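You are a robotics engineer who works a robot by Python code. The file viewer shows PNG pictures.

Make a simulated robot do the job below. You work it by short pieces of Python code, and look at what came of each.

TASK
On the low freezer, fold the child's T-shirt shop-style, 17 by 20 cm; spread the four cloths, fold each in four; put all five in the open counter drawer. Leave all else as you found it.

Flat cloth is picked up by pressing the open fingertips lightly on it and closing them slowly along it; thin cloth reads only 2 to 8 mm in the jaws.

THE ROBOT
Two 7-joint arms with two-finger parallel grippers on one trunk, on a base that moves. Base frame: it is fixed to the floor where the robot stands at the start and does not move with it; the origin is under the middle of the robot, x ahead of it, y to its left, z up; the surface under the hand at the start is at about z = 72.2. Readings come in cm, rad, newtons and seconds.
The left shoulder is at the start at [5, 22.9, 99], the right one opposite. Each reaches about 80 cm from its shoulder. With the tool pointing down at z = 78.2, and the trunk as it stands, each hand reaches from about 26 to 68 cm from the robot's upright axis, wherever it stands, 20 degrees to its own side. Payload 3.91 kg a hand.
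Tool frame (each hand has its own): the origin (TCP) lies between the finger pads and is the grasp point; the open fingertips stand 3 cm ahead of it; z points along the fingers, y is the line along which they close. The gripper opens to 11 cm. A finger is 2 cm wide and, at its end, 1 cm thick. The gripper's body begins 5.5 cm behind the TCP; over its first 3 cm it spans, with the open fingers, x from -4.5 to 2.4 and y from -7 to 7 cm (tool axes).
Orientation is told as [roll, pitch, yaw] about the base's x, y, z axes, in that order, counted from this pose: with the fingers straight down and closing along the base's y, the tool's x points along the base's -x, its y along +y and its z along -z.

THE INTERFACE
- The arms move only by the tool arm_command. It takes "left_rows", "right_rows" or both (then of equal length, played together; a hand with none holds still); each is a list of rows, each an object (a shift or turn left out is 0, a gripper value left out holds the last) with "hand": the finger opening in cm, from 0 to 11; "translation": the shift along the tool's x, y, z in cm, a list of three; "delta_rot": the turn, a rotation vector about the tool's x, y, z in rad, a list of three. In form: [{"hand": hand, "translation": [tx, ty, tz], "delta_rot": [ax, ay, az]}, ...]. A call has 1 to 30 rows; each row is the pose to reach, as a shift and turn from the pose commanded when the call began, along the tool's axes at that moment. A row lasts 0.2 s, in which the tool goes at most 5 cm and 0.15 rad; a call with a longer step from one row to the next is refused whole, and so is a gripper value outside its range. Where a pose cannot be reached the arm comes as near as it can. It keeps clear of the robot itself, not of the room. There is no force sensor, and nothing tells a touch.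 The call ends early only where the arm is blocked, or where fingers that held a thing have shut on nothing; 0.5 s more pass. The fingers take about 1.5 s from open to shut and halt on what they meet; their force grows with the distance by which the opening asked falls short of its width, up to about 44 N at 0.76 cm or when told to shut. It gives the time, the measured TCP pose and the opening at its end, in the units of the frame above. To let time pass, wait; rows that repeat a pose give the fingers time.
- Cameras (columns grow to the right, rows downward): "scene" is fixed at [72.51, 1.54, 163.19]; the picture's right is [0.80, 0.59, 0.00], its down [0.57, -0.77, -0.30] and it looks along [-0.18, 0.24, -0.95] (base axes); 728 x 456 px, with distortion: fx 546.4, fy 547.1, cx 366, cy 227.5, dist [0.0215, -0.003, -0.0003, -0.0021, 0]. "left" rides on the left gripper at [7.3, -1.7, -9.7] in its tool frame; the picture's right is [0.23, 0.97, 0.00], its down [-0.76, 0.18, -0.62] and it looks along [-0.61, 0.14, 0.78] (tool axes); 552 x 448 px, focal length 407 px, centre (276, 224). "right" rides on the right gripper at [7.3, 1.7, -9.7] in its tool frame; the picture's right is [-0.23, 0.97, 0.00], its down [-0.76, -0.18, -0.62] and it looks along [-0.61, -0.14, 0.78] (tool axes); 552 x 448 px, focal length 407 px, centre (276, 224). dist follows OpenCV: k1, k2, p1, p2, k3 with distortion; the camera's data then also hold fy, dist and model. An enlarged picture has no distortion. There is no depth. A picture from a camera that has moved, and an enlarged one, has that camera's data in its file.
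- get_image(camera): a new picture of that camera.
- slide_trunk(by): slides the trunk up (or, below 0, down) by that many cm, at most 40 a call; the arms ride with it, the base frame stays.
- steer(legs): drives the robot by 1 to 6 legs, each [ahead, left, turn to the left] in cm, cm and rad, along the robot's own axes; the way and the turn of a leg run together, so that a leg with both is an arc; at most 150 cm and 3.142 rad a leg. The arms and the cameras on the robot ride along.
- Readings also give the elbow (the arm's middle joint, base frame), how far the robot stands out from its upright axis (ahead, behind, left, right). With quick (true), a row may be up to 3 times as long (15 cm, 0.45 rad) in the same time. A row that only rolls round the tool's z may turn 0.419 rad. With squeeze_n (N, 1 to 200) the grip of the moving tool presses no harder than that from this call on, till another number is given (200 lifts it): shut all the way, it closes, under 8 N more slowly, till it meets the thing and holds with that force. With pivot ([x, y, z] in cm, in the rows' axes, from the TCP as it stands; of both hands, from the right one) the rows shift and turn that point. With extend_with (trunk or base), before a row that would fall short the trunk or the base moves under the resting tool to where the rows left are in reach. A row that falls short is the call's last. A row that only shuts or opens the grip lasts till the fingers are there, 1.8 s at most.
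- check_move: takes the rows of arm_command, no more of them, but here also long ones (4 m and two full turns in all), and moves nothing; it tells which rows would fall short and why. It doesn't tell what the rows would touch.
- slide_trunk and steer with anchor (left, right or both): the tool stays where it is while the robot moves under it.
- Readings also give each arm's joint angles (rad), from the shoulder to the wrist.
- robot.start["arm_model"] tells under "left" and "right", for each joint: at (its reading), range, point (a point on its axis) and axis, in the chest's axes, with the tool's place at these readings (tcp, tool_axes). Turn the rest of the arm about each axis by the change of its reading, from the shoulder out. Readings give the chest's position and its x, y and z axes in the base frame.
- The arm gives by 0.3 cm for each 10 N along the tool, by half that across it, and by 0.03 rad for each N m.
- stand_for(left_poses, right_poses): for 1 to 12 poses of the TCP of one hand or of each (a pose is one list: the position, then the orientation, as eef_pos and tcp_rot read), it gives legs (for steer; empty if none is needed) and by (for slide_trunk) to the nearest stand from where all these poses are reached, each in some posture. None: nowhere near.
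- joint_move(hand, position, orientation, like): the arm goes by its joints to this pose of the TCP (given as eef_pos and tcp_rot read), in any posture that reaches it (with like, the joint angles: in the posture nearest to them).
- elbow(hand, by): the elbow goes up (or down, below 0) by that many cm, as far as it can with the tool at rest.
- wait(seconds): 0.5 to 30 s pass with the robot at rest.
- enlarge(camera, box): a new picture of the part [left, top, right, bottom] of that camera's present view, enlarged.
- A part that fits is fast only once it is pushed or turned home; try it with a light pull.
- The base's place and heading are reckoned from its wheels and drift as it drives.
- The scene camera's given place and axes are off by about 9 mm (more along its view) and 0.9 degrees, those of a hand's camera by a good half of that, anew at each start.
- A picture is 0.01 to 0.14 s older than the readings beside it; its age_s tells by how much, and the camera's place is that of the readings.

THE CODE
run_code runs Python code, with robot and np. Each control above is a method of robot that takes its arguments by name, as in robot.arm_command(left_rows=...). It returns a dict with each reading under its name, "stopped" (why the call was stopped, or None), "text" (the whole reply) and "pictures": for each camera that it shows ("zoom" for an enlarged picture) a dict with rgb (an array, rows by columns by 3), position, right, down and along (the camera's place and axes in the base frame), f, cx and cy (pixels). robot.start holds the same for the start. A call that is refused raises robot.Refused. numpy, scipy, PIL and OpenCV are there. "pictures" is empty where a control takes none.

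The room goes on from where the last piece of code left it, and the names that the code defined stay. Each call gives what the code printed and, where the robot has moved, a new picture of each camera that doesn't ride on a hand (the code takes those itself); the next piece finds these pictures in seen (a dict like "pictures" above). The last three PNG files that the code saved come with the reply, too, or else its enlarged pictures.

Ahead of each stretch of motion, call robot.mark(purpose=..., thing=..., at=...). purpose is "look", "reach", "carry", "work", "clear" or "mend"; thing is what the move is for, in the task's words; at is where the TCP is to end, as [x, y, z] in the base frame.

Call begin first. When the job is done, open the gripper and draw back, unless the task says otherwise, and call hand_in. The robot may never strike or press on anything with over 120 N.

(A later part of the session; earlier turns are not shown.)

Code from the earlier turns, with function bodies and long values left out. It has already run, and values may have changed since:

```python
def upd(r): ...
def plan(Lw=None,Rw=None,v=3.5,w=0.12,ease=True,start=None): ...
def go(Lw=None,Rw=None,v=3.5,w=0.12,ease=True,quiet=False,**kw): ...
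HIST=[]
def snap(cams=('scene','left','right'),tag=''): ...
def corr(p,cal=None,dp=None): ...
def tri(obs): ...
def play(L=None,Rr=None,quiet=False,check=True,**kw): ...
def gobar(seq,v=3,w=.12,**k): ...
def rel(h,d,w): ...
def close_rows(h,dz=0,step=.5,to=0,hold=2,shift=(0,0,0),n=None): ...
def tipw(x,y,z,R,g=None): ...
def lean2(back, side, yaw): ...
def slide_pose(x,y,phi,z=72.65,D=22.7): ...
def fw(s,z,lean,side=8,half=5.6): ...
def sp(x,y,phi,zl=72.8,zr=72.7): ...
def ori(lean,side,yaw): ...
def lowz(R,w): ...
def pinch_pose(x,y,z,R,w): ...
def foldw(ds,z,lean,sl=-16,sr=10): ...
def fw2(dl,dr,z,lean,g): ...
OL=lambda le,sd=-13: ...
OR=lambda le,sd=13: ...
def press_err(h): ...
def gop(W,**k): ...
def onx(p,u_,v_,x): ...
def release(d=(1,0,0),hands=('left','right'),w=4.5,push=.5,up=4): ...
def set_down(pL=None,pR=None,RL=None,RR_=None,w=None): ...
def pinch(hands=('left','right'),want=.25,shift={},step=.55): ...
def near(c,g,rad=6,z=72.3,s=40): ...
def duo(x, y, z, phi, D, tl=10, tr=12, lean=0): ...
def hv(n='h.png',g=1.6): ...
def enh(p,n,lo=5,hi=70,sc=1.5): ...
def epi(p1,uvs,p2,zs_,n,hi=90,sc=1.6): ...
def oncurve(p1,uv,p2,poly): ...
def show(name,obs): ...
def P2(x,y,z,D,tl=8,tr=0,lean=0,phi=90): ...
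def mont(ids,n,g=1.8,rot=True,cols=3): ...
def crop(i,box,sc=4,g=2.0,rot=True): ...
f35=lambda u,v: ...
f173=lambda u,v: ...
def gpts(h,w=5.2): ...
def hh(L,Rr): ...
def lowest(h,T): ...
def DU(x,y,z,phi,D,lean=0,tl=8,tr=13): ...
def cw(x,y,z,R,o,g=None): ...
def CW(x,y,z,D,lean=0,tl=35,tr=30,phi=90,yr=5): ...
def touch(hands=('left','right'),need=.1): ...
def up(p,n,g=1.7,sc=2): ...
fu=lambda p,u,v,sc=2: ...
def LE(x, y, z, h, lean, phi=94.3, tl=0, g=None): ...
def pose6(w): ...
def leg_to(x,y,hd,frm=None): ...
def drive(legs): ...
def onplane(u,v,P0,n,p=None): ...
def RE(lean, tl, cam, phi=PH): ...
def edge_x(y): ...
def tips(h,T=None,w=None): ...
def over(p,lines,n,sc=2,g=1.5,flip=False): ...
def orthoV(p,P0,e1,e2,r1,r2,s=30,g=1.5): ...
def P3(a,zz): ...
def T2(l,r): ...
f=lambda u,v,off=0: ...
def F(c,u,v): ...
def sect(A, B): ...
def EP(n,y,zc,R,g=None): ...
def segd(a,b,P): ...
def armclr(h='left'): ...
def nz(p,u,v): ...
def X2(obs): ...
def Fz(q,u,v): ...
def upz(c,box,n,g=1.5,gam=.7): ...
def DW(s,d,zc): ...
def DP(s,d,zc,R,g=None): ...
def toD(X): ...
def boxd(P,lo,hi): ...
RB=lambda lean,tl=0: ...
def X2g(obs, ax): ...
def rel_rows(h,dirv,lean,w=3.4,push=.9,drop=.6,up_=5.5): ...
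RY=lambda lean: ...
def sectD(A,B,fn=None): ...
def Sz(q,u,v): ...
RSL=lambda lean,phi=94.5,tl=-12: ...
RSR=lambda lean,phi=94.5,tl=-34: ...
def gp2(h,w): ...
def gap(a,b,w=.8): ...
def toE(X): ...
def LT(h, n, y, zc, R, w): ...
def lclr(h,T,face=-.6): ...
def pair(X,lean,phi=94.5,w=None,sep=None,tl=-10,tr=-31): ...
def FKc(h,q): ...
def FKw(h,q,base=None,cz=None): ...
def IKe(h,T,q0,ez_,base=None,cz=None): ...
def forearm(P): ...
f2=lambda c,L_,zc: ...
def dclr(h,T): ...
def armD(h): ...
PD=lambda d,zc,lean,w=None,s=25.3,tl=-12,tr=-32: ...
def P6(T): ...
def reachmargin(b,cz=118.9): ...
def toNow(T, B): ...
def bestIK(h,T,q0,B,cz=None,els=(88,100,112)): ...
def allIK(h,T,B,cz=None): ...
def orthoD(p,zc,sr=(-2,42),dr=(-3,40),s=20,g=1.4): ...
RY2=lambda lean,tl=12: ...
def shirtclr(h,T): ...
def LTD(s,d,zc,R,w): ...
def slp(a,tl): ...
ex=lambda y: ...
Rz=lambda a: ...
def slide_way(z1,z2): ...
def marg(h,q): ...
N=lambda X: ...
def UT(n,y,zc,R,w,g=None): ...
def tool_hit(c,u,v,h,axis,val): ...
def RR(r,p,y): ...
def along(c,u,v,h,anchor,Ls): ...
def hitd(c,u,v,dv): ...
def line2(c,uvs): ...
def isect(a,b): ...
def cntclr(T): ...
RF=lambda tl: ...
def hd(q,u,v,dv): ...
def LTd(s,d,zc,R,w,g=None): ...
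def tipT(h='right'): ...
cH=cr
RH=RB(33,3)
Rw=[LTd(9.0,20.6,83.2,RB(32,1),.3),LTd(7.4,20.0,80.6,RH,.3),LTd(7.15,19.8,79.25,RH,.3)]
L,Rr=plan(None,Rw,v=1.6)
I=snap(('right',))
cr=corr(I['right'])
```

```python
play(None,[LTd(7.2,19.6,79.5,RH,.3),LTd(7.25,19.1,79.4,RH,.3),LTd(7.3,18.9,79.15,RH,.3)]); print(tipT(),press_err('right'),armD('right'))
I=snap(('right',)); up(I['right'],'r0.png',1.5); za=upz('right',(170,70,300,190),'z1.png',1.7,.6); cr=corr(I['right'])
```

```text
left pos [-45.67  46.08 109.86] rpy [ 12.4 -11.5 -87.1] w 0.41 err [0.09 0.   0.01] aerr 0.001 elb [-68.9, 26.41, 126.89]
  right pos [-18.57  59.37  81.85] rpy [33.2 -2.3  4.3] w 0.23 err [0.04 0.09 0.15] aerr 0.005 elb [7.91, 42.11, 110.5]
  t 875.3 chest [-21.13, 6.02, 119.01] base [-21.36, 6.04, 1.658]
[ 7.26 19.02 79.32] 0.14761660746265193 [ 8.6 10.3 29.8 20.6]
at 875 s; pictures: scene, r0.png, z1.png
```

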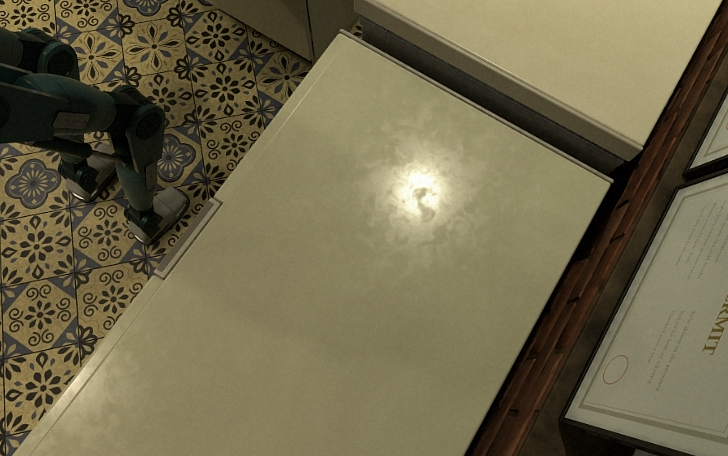

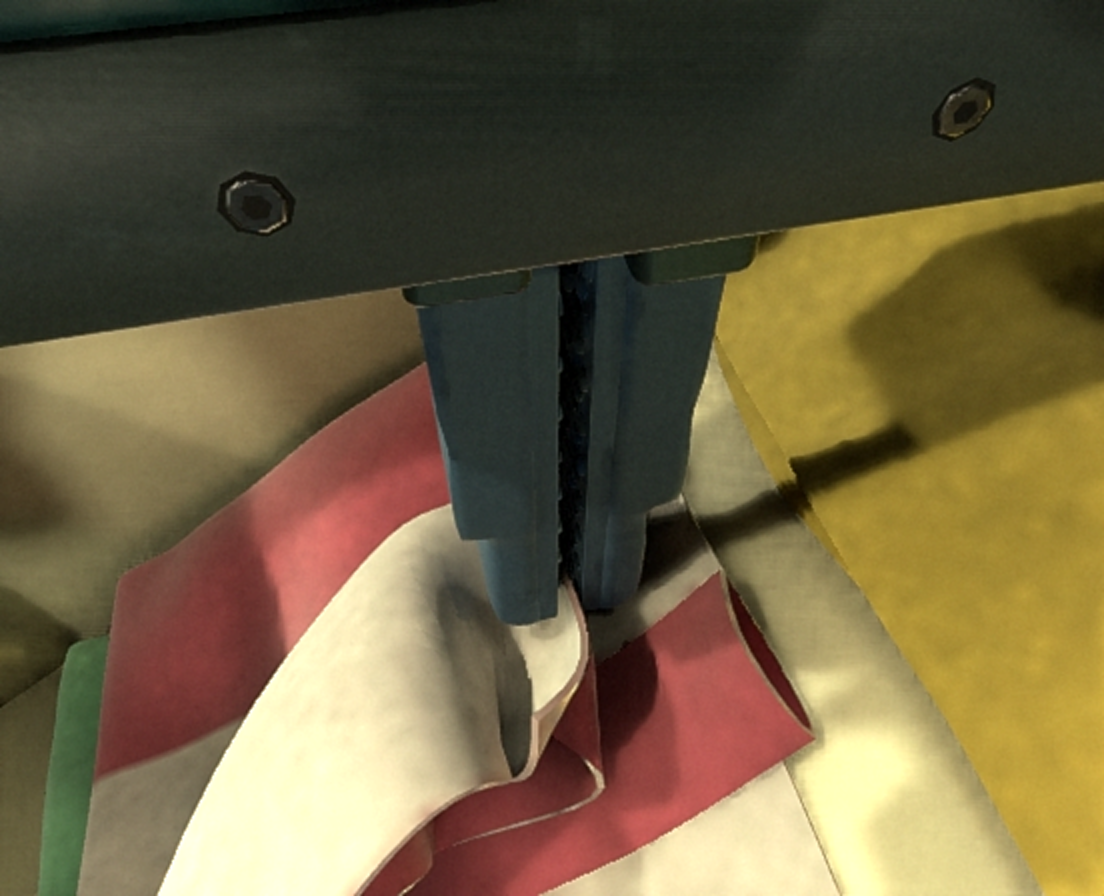

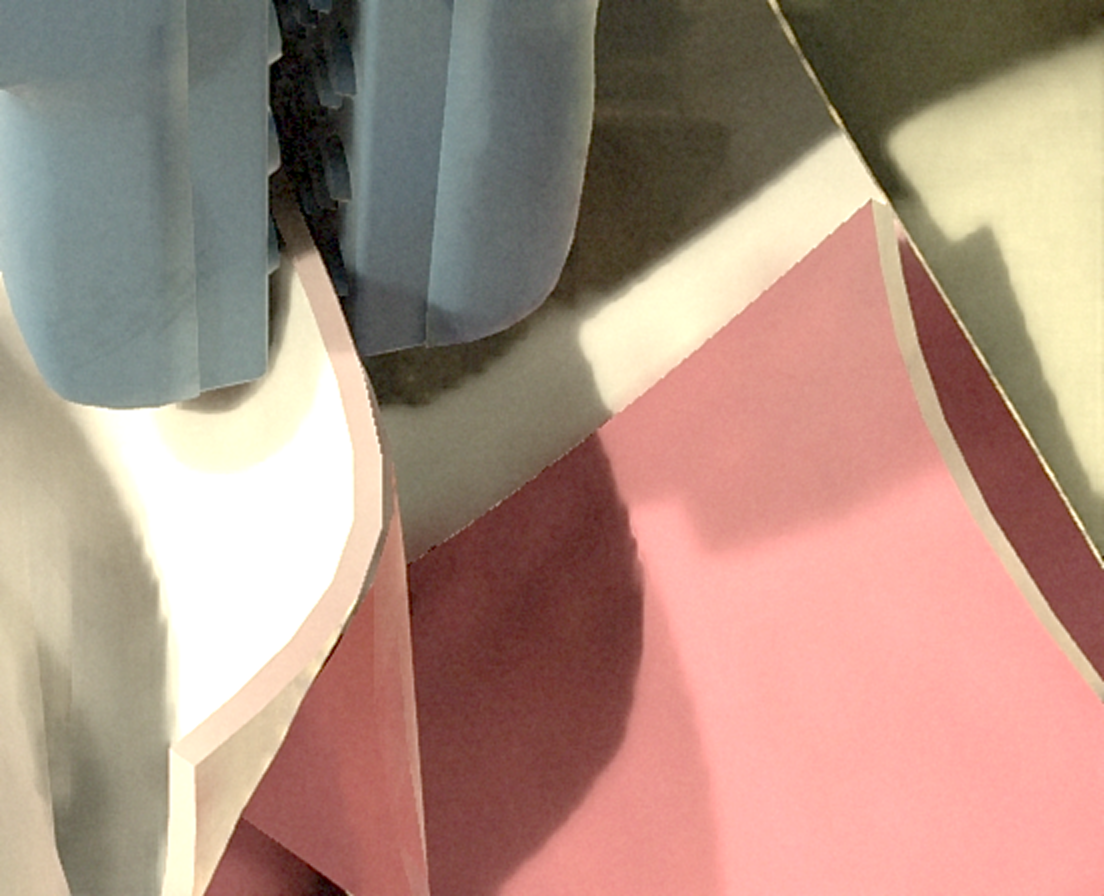

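```python
RP=[p for p in HIST if p['cam']=='right']; cP=corr(RP[-2])
for nm,a,b,c in(('corner',(833,493),(748,560),(721,571)),('V',(891,599),(847,724),(815,740)),('crease/L4 edge',(877,610),(819,748),(786,762))):
    X,e=tri([F(cH,*a),F(cP,*b)]); X2,e2=tri([F(cH,*a),F(cr,*c)]); print(nm,np.round(toD(X),2),e,np.round(toD(X2),2),e2)
X,e=tri([F(cH,326,493),F(cr,120,577)]); print('spine corner',np.round(toD(X),2),e)
X,e=tri([F(cH,283,533),F(cr,68,645)]); print('green corner',np.round(toD(X),2),e)
for c in(cP,cr): print(np.round(toD(c['position']),2))
print('yellow corner',f2(cH,[(808,264)],79.06),f2(cP,[(743,277)],79.06))
```

```text
corner [ 9.29 16.84 80.12] [0.09, 0.09] [ 8.16 16.86 77.86] [0.13, 0.13]
V [11.28 16.88 78.  ] [0.15, 0.15] [10.8  16.88 76.27] [0.07, 0.07]
crease/L4 edge [11.62 17.26 78.72] [0.15, 0.15] [11.16 17.29 77.06] [0.08, 0.08]
spine corner [ 0.65 31.85 79.38] [0.26, 0.26]
green corner [ 1.47 33.93 79.34] [0.07, 0.07]
[14.83 14.96 90.53]
[14.93 14.07 90.44]
yellow corner [[2.18, 14.58]] [[3.33, 14.79]]
at 875 s; pictures: none, as the robot has not moved
```

```python
T=[LTd(7.35,18.9,79.42,RH,.3)]+[LTd(s,18.9+.03*k,79.42,RH,.3) for k,s in enumerate((7.9,8.5,9.1,9.7,10.3))]
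play(None,T); print(tipT(),press_err('right'),armD('right'))
I=snap(('right',)); up(I['right'],'r0.png',1.5); za=upz('right',(100,0,330,220),'z1.png',1.5,.6); cr=corr(I['right'])
```

```text
left pos [-45.68  46.09 109.85] rpy [ 12.4 -11.5 -87.1] w 0.41 err [0.08 0.01 0.  ] aerr 0.001 elb [-68.9, 26.41, 126.89]
  right pos [-21.57  59.18  82.02] rpy [32.9 -2.2  4.3] w 0.23 err [0.04 0.09 0.05] aerr 0.007 elb [5.39, 42.49, 110.09]
  t 876.8 chest [-21.14, 6.03, 119.01] base [-21.36, 6.04, 1.658]
[10.27 19.13 79.48] 0.04761660746265761 [ 8.9 11.7 27.  20.4]
at 877 s; pictures: scene, r0.png, z1.png
```

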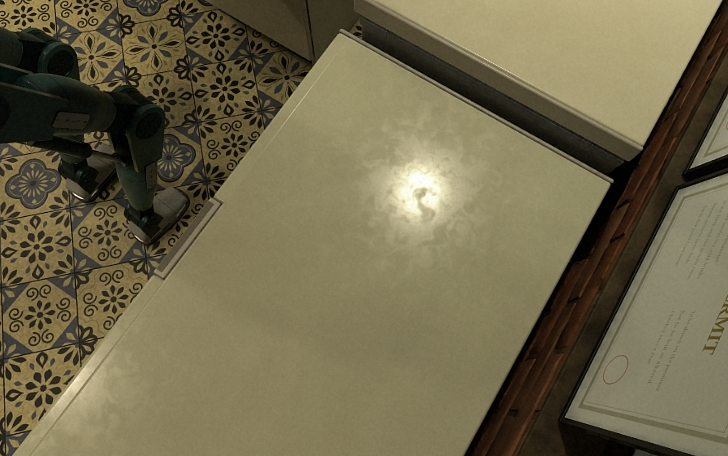

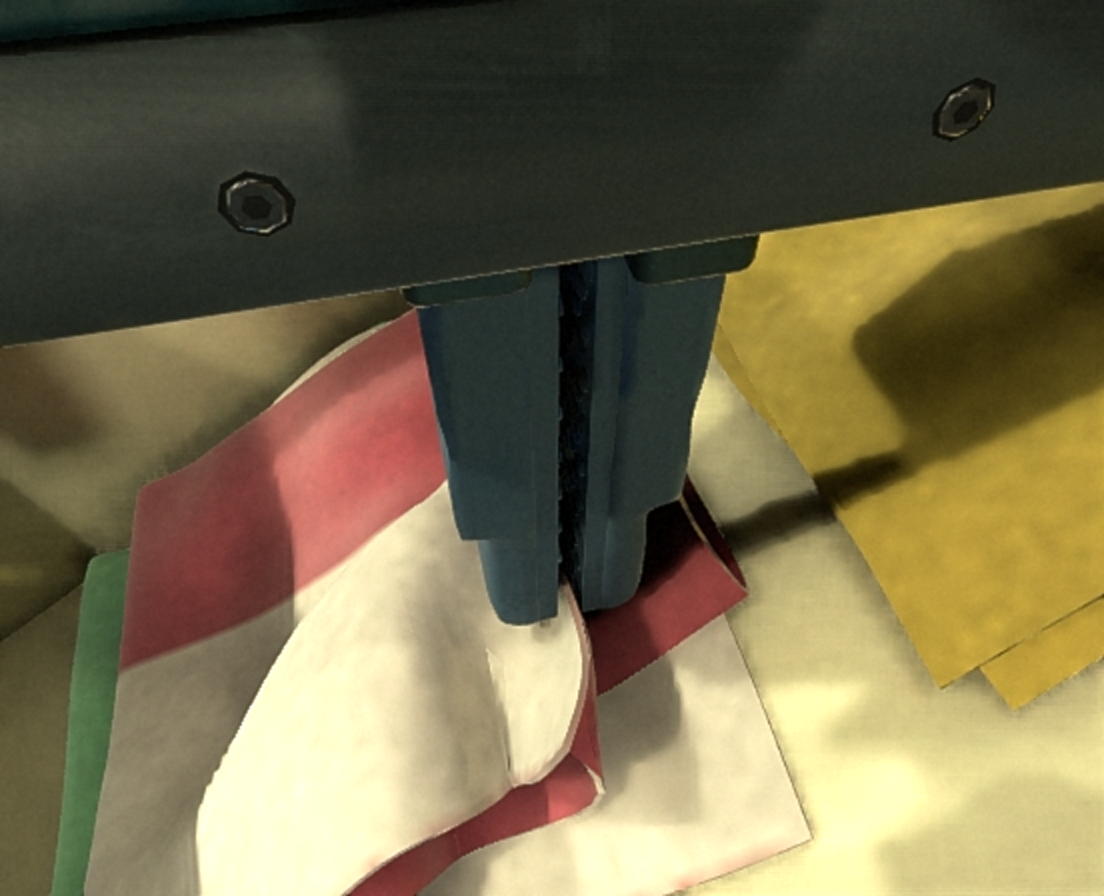

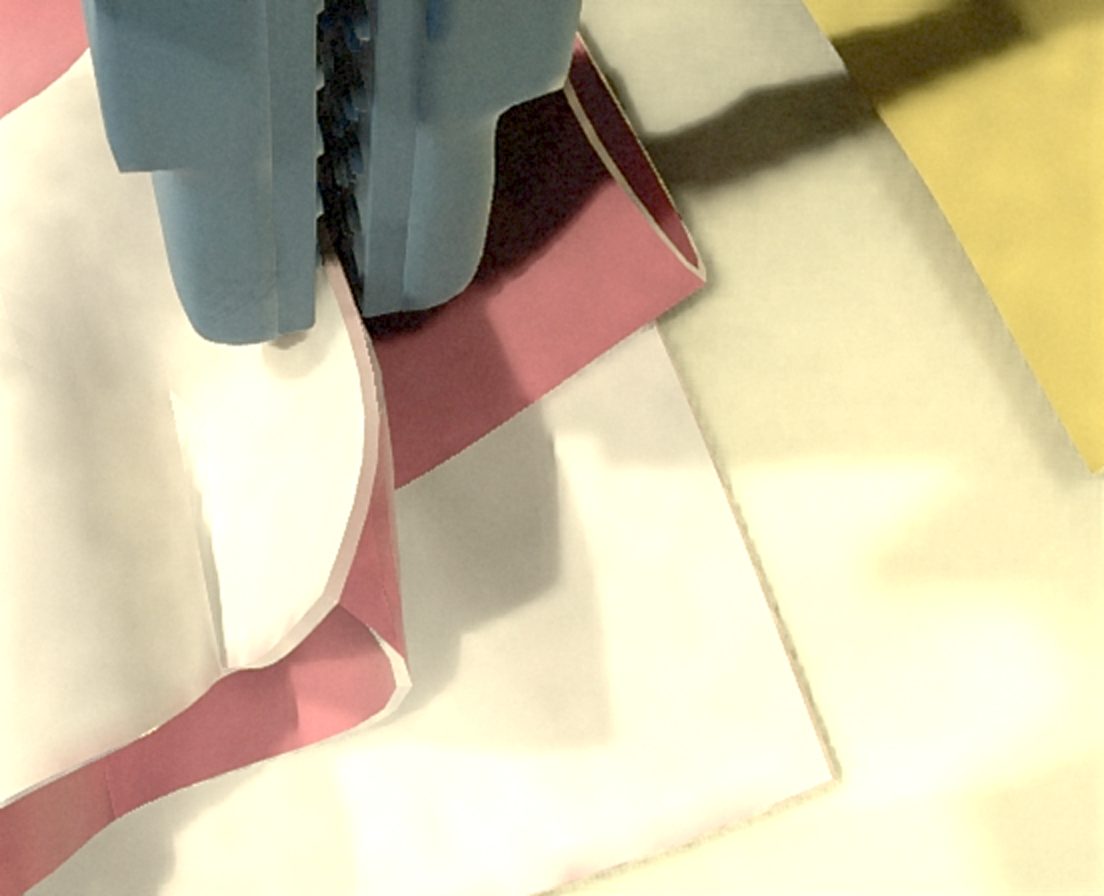

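```python
RH=RB(31,3)
T=[LTd(9.9,19.0,80.1,RB(32.5,3),.3),LTd(8.8,18.6,80.4,RB(32,3),.3),LTd(7.6,18.2,80.2,RH,.3),LTd(7.1,18.0,79.5,RH,.3),LTd(7.1,17.95,78.95,RH,.3)]
play(None,T); print(tipT(),press_err('right'),armD('right'))
I=snap(('right',)); up(I['right'],'r0.png',1.5); za=upz('right',(150,60,300,200),'z1.png',1.7,.6); cr=corr(I['right'])
```

```text
left pos [-45.68  46.04 109.87] rpy [ 12.4 -11.5 -87.1] w 0.41 err [ 0.08 -0.04  0.02] aerr 0.001 elb [-68.89, 26.29, 126.88]
  right pos [-18.37  58.55  81.82] rpy [31.4 -2.4  4.7] w 0.23 err [-0.05  0.1   0.27] aerr 0.008 elb [8.31, 42.0, 110.48]
  t 878.2 chest [-21.14, 5.98, 119.02] base [-21.36, 6.04, 1.658]
[ 7.15 18.11 79.24] 0.2675661697778793 [ 8.5 10.5 30.  21. ]
at 878 s; pictures: scene, r0.png, z1.png
```

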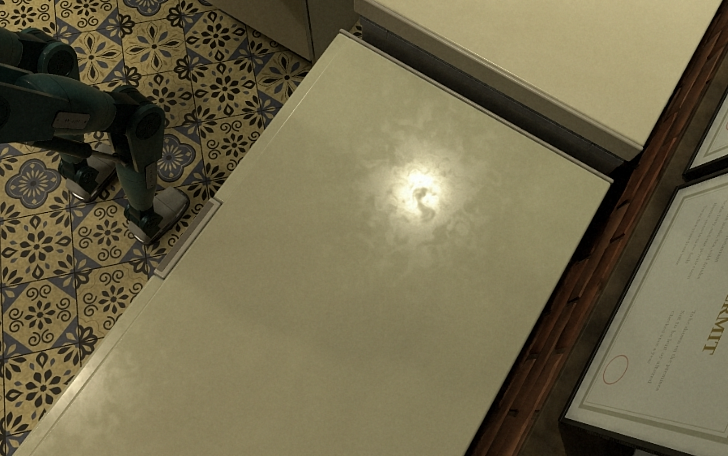

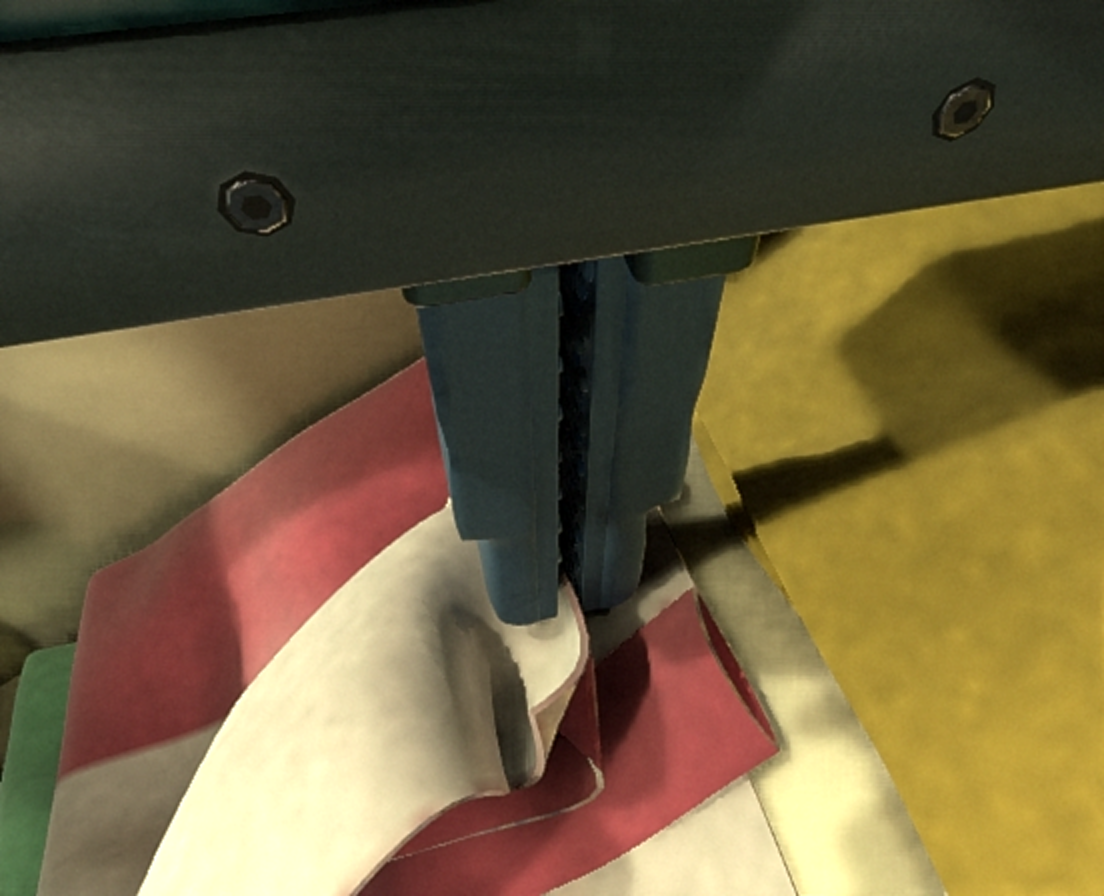

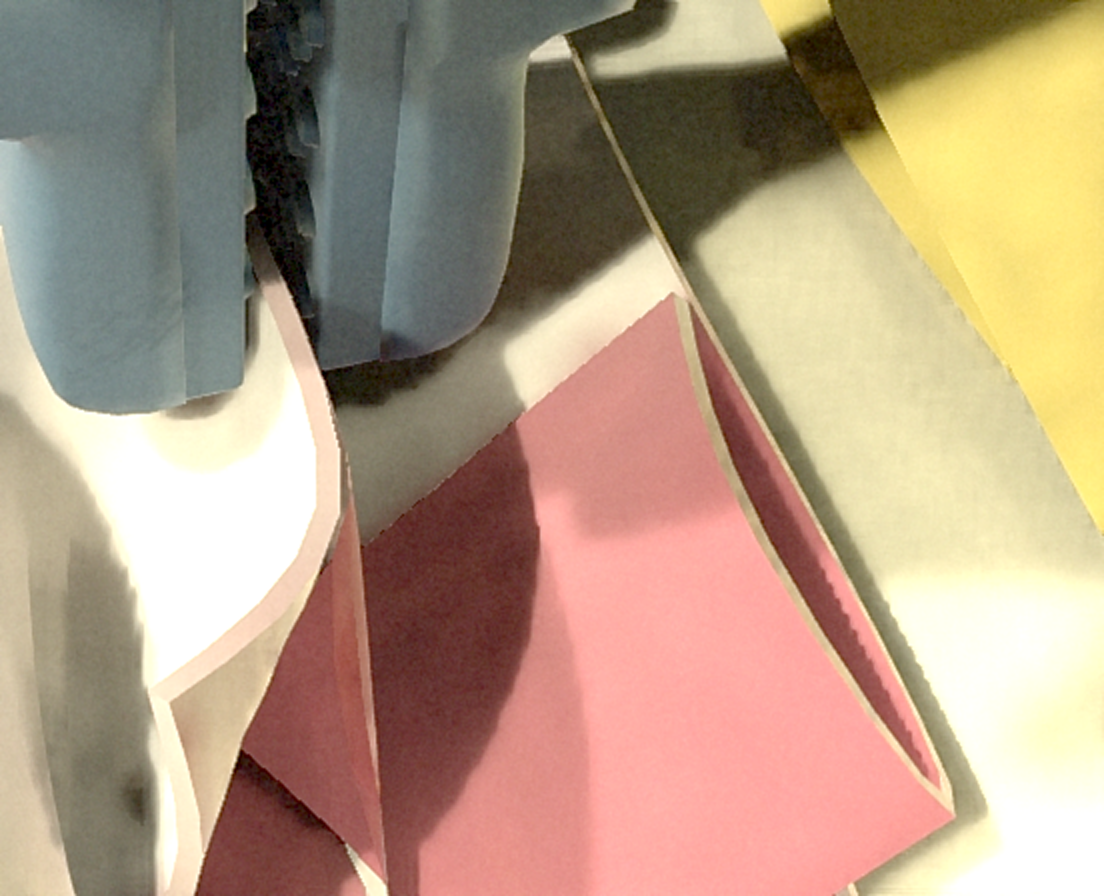

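```python
RH=RB(30,3)
Rw=[LTd(7.5,18.3,80.6,RH,.3),LTd(9.8,19.3,83.0,RH,.3),LTd(11.5,19.2,83.2,RH,.3),LTd(11.5,18.0,81.4,RH,.3),LTd(11.45,17.6,80.1,RH,.3)]
L,Rr=plan(None,Rw,v=1.6); print(len(Rr),dclr('right',Rr).min(0)); play(None,Rr); print(tipT(),press_err('right'),armD('right'))
I=snap(('right',)); up(I['right'],'r0.png',1.5); cr=corr(I['right'])
```

```text
8 [ 3.8  2.9 15.6  6.4  0.8]
  left pos [-45.67  46.09 109.85] rpy [ 12.3 -11.5 -87.1] w 0.41 err [0.09 0.01 0.  ] aerr 0.001 elb [-68.89, 26.41, 126.91]
  right pos [-22.66  57.72  82.71] rpy [30.3 -2.5  4.2] w 0.23 err [-0.04  0.03 -0.02] aerr 0.008 elb [4.5, 42.79, 110.69]
  t 880.2 chest [-21.14, 6.03, 119.03] base [-21.36, 6.04, 1.658]
[11.49 17.68 80.11] -0.016273710897365845 [ 9.3 13.1 26.1 21.2]
at 880 s; pictures: scene, r0.png
```

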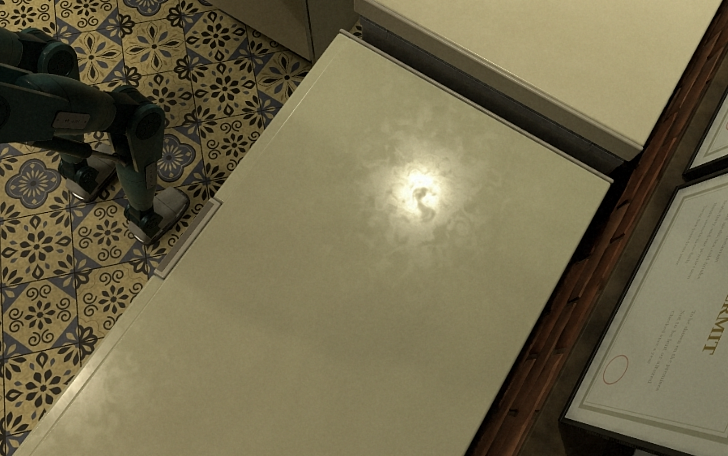

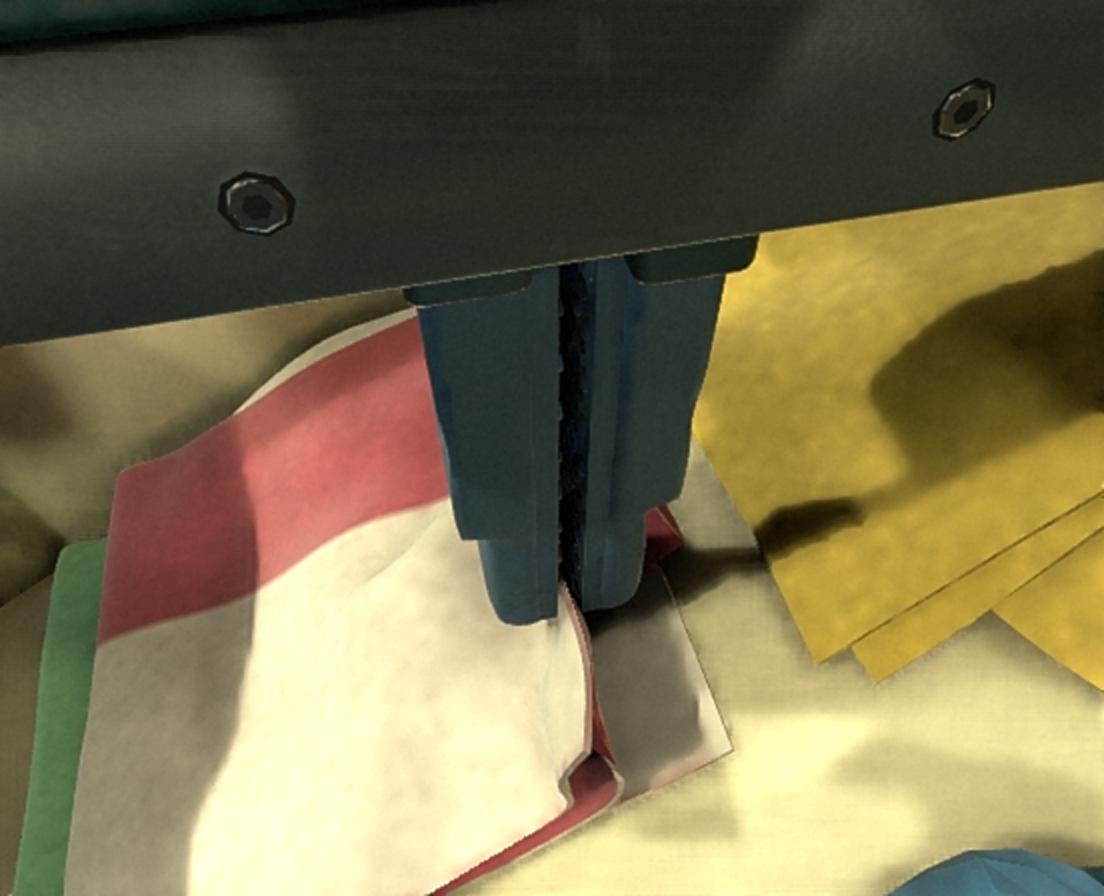

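```python
print('V',f2(cr,[(682,545)],78.16),'L4',f2(cr,[(733,748),(660,565)],78.1),'spine',f2(cr,[(120,470),(99,645),(67,893)],80),'green',f2(cr,[(62,547)],79),'yellow',f2(cr,[(820,665),(700,440)],79.2))
```

```text
V [[11.08, 16.01]] L4 [[14.85, 16.55], [11.21, 16.57]] spine [[0.83, 30.51], [6.88, 30.3], [12.69, 30.17]] green [[0.99, 34.36]] yellow [[14.64, 14.59], [9.91, 14.72]]
at 880 s; pictures: none, as the robot has not moved
```

```python
T=[LTd(11.4,17.2,80.0,RH,.3),LTd(11.35,16.85,80.0,RH,.3)]
T+=[LTd(11.35,d,zc,RH,w,w) for d,zc,w in((16.0,80.1,1.4),(15.0,80.3,2.6),(14.3,80.6,3.8),(13.9,81.2,4.6))]
print(dclr('right',T).min(0))
play(None,T); print(tipT(),press_err('right'),armD('right'))
I=snap(('right',)); up(I['right'],'r0.png',1.5); cr=corr(I['right'])
```

```text
[ 2.1  7.1 15.7  8.6  1.3]
  left pos [-45.67  46.09 109.85] rpy [ 12.4 -11.5 -87.1] w 0.41 err [0.09 0.01 0.  ] aerr 0.001 elb [-68.89, 26.41, 126.91]
  right pos [-22.34  55.93  84.89] rpy [30.2 -2.7  4.4] w 4.55 err [-0.01  0.06 -0.01] aerr 0.004 elb [5.61, 42.89, 111.81]
  t 881.8 chest [-21.13, 6.03, 119.03] base [-21.36, 6.04, 1.658]
[11.35 13.99 81.2 ] -0.011273710897356182 [10.2 14.7 27.  23.3]
at 882 s; pictures: scene, r0.png
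```

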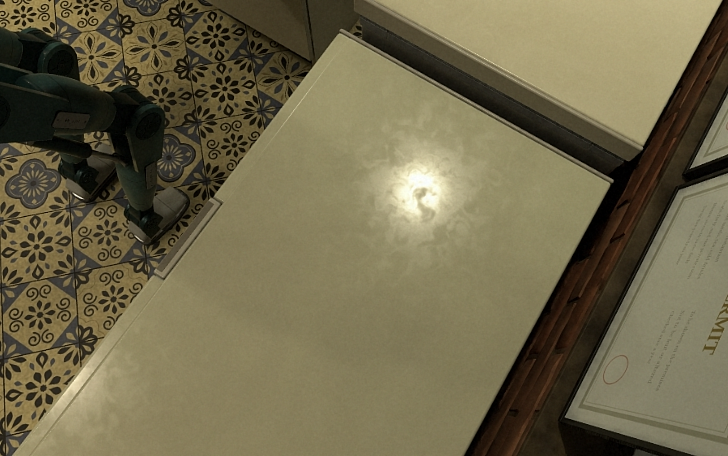

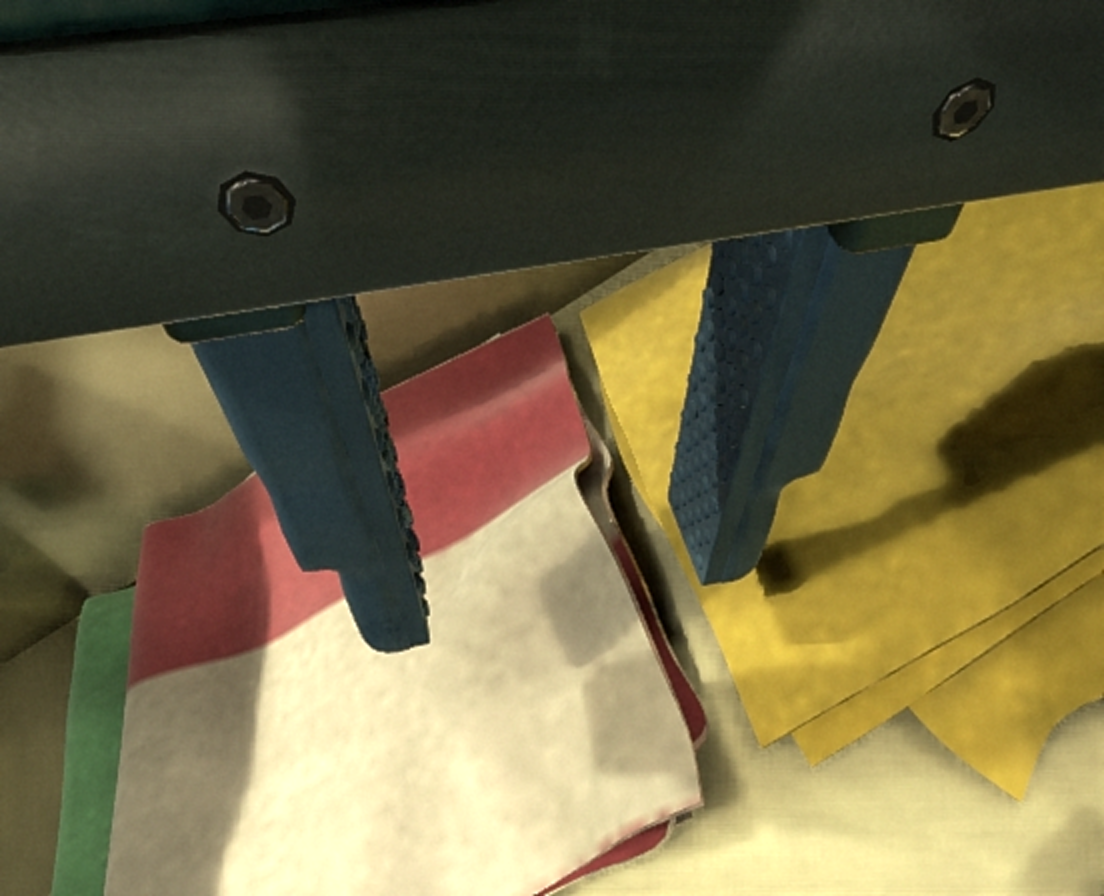

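```python
RV=RB(0,0)
Rw=[DP(9.8,13.2,81.8,RB(12,1),4.0),DP(8.6,11.1,80.2,RV,3.6),DP(8.5,11.0,78.4,RV,3.6)]
L,Rr=plan(None,Rw,v=1.5,w=.12); print(len(Rr),dclr('right',Rr).min(0),dclr('right',[DP(8.5,9.7,78.35,RV,3.6)]))
play(None,Rr); print(press_err('right'))
I=snap(('right',)); up(I['right'],'r0.png',1.4); cr=corr(I['right'])
```

```text
7 [ 2.2  3.8 16.1  9.4  0.5] [[ 1.8  3.8 19.2 11.   0.4]]
  left pos [-45.67  46.04 109.88] rpy [ 12.3 -11.5 -87.1] w 0.41 err [ 0.09 -0.04  0.03] aerr 0.001 elb [-68.9, 26.29, 126.91]
  right pos [-18.99  52.84  81.55] rpy [0.2 0.1 6.1] w 3.55 err [-0.01  0.06  0.2 ] aerr 0.004 elb [7.4, 42.18, 110.4]
  t 883.5 chest [-21.13, 5.98, 119.05] base [-21.36, 6.04, 1.658]
0.19999999999998863
at 883 s; pictures: scene, r0.png
```

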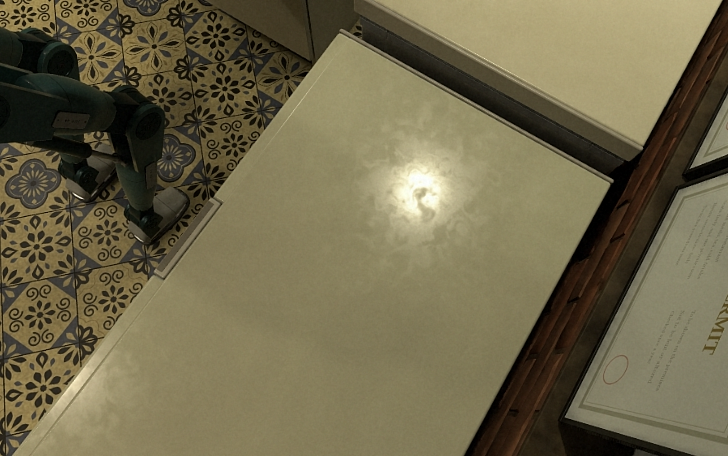

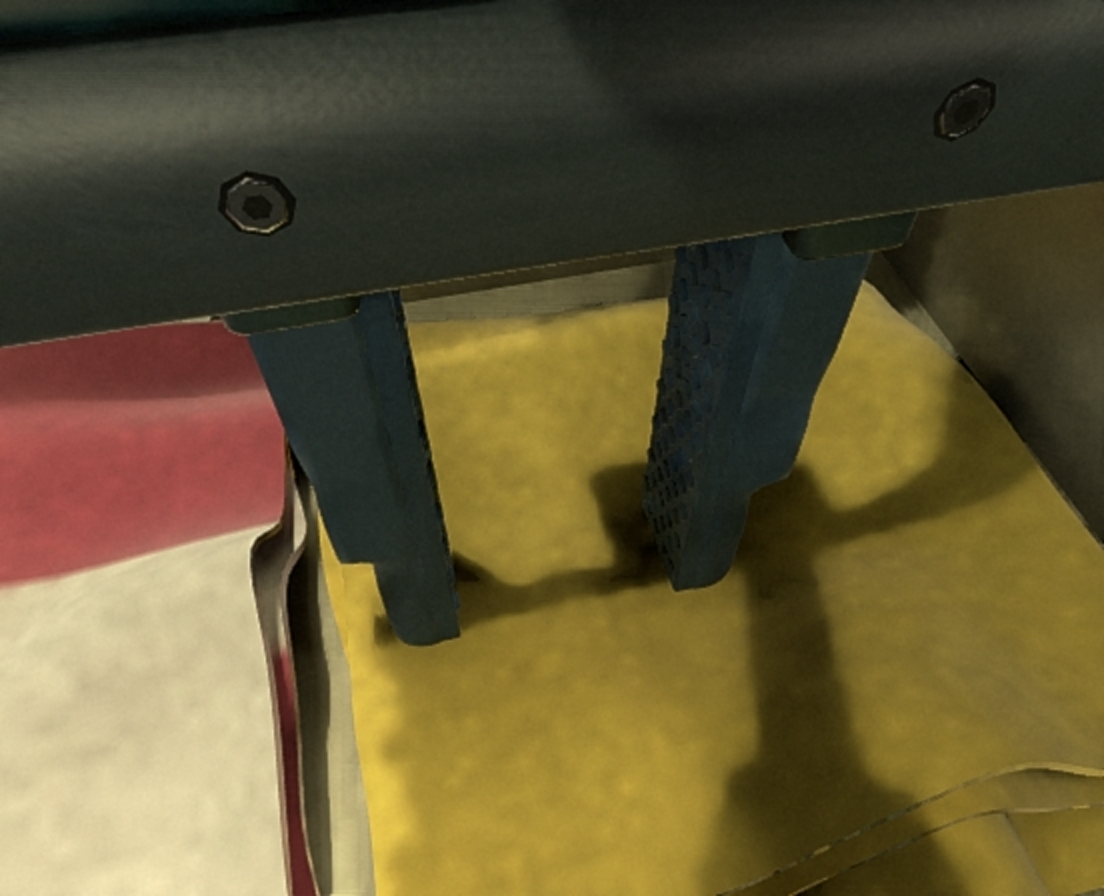

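```python
print(np.round(toD(cr['position']),1))
for zc in(78.3,79.2,80): print(zc,f2(cr,[(868,283),(958,358),(1030,445),(1103,545)],zc))
print('panel/floor',f2(cr,[(882,253),(920,305),(958,355)],77.9))
print('yellow back',f2(cr,[(322,520),(350,700),(372,890)],79),'striped',f2(cr,[(290,660),(312,890)],79.1))
```

```text
[15.6 12.8 91. ]
78.3 [[2.57, 2.05], [5.31, 1.3], [7.84, 1.2], [10.21, 1.28]]
79.2 [[3.49, 2.82], [6.04, 2.12], [8.39, 2.03], [10.59, 2.1]]
80 [[4.31, 3.49], [6.69, 2.85], [8.87, 2.76], [10.93, 2.82]]
panel/floor [[1.18, 0.83], [3.18, 0.88], [4.91, 0.89]]
yellow back [[6.91, 14.94], [10.3, 14.71], [12.95, 14.63]] striped [[9.49, 15.55], [12.79, 15.38]]
at 883 s; pictures: none, as the robot has not moved
```

```python
play(None,[DP(8.5,11-.4*k,78.42,RV) for k in(1,2,3)],quiet=True); print(press_err('right'))
RH=RB(24,3)
Rw=[DP(8.6,10.1,80.3,RV,3.6),DP(9.2,14.0,82.0,RB(14,2),4.2),LTd(9.6,14.9,80.4,RH,4.5,4.5)]
L,Rr=plan(None,Rw,v=1.8,w=.12); print(len(Rr),dclr('right',Rr).min(0))
play(None,Rr); print(tipT(),armD('right'))
I=snap(('right',)); up(I['right'],'r0.png',1.4); cr=corr(I['right']); za=upz('right',(150,40,330,230),'z1.png',1.6,.6); print(np.round(toD(cr['position']),1))
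```

```text
0.18999999999999773
6 [ 2.   3.8 17.5  7.7  1.2]
  left pos [-45.65  46.09 109.85] rpy [ 12.3 -11.5 -87.2] w 0.41 err [0.11 0.01 0.  ] aerr 0.003 elb [-68.89, 26.39, 126.9]
  right pos [-20.73  57.43  84.07] rpy [24.2 -2.7  4.9] w 4.52 err [-0.01  0.05  0.06] aerr 0.004 elb [6.39, 42.91, 112.12]
  t 885.9 chest [-21.12, 6.03, 119.06] base [-21.36, 6.04, 1.658]
[ 9.6  14.95 80.46] [11.9 14.3 28.7 20.4]
[17.3 13.7 93. ]
at 887 s; pictures: scene, r0.png, z1.png
```

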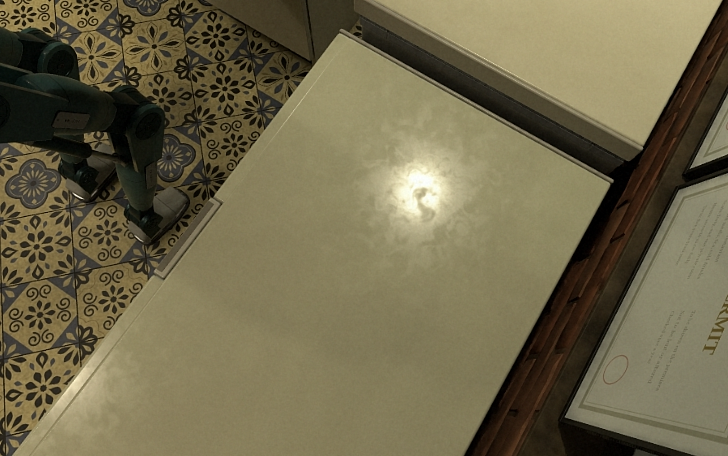

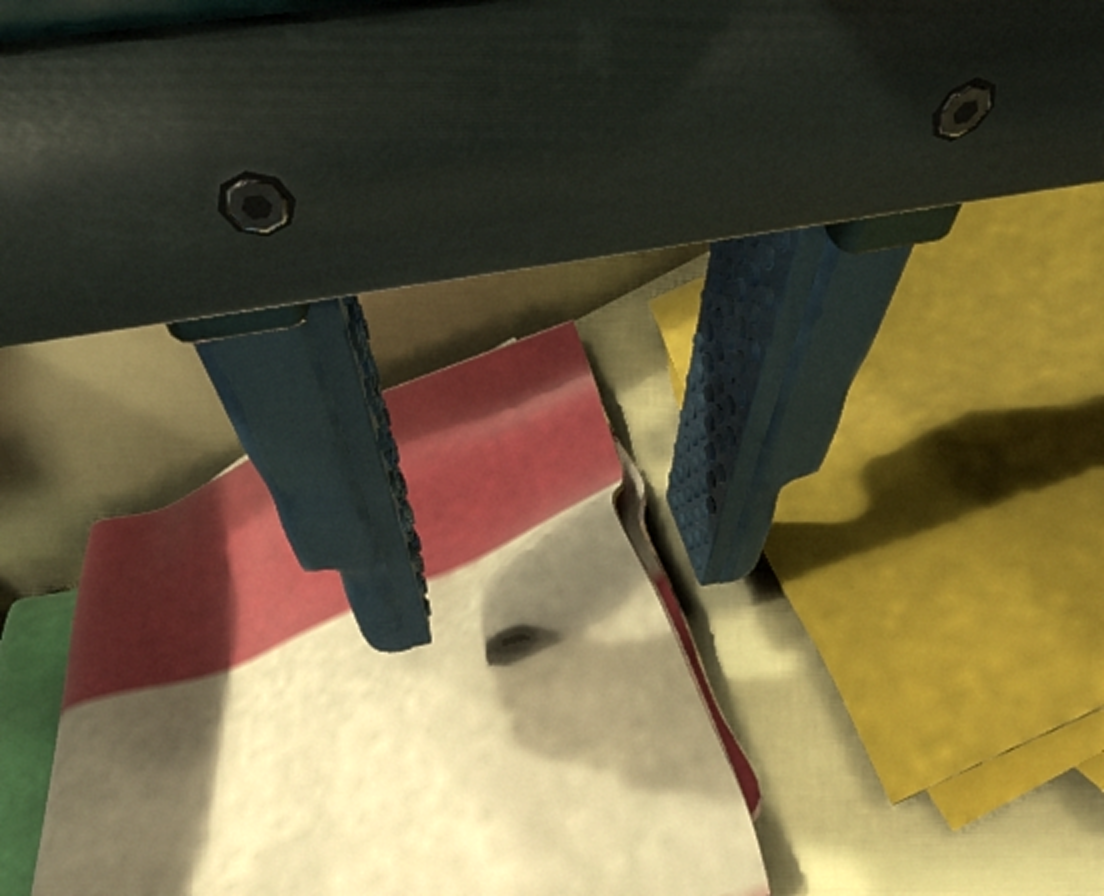

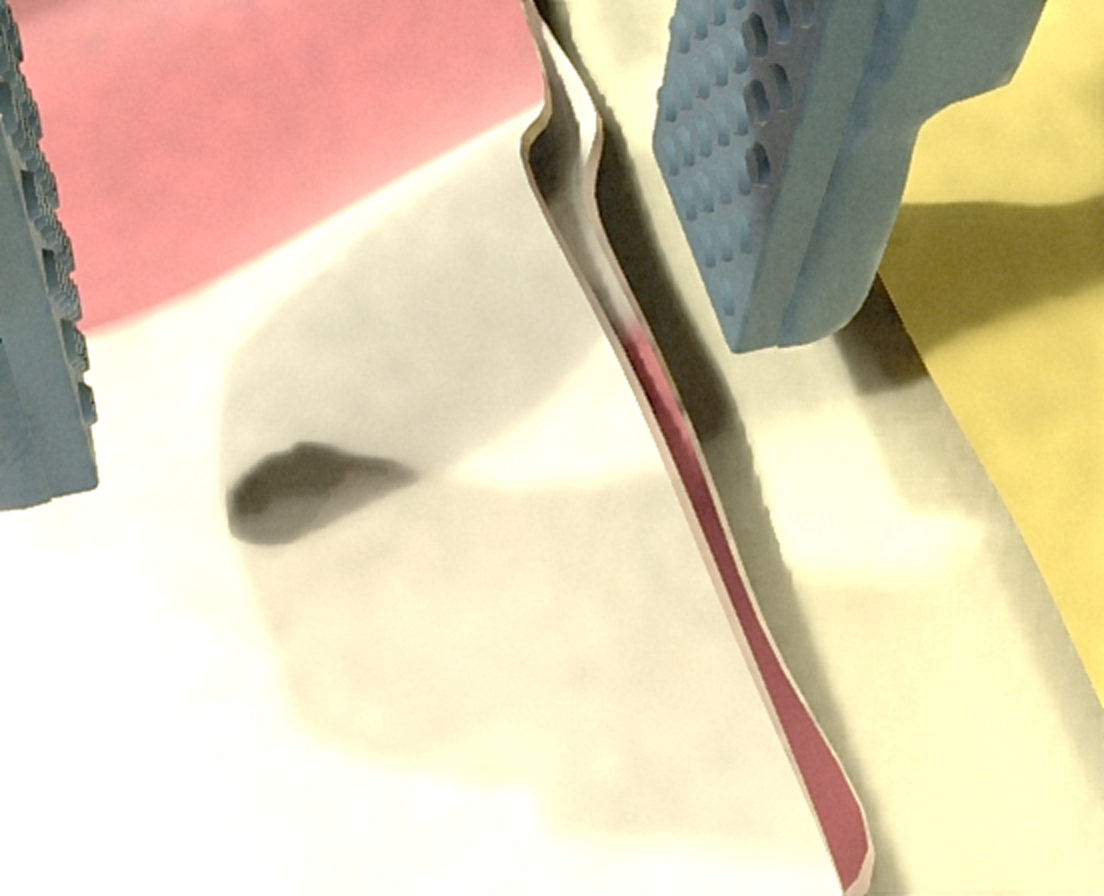

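```python
print('yellow back',f2(cr,[(765,552),(893,803),(649,300)],79.1),'L2',f2(cr,[(665,582),(700,665),(735,745)],79.15),'valley',f2(cr,[(760,800)],78.56),'wall corner',f2(cr,[(574,320)],78.48))
R22=RB(22,0)
T=[LTd(9.65,15.15,79.5,RB(23,1.5),4.5),LTd(9.65,15.3,78.75,R22,4.5),LTd(9.65,15.55,78.5,R22,4.5),LTd(9.65,15.95,78.47,R22,4.5)]
play(None,T); print(tipT(),press_err('right'))
I=snap(('right',)); up(I['right'],'r0.png',1.4); cr=corr(I['right']); za=upz('right',(150,60,300,220),'z1.png',1.6,.6)
```

```text
yellow back [[9.77, 13.67], [14.43, 13.61], [2.18, 13.49]] L2 [[9.52, 15.62], [11.32, 15.56], [12.82, 15.5]] valley [[13.59, 15.52]] wall corner [[0.86, 15.48]]
  left pos [-45.66  46.06 109.86] rpy [ 12.3 -11.5 -87.1] w 0.41 err [ 0.1  -0.02  0.01] aerr 0.001 elb [-68.89, 26.39, 126.9]
  right pos [-20.68  58.54  82.13] rpy [21.9  0.1  5.7] w 4.54 err [ 0.06 -0.02  0.08] aerr 0.006 elb [6.5, 42.61, 110.98]
  t 887.7 chest [-21.12, 6.0, 119.07] base [-21.36, 6.04, 1.658]
[ 9.6  15.9  78.55] 0.08194279384215974
at 888 s; pictures: scene, r0.png, z1.png
```

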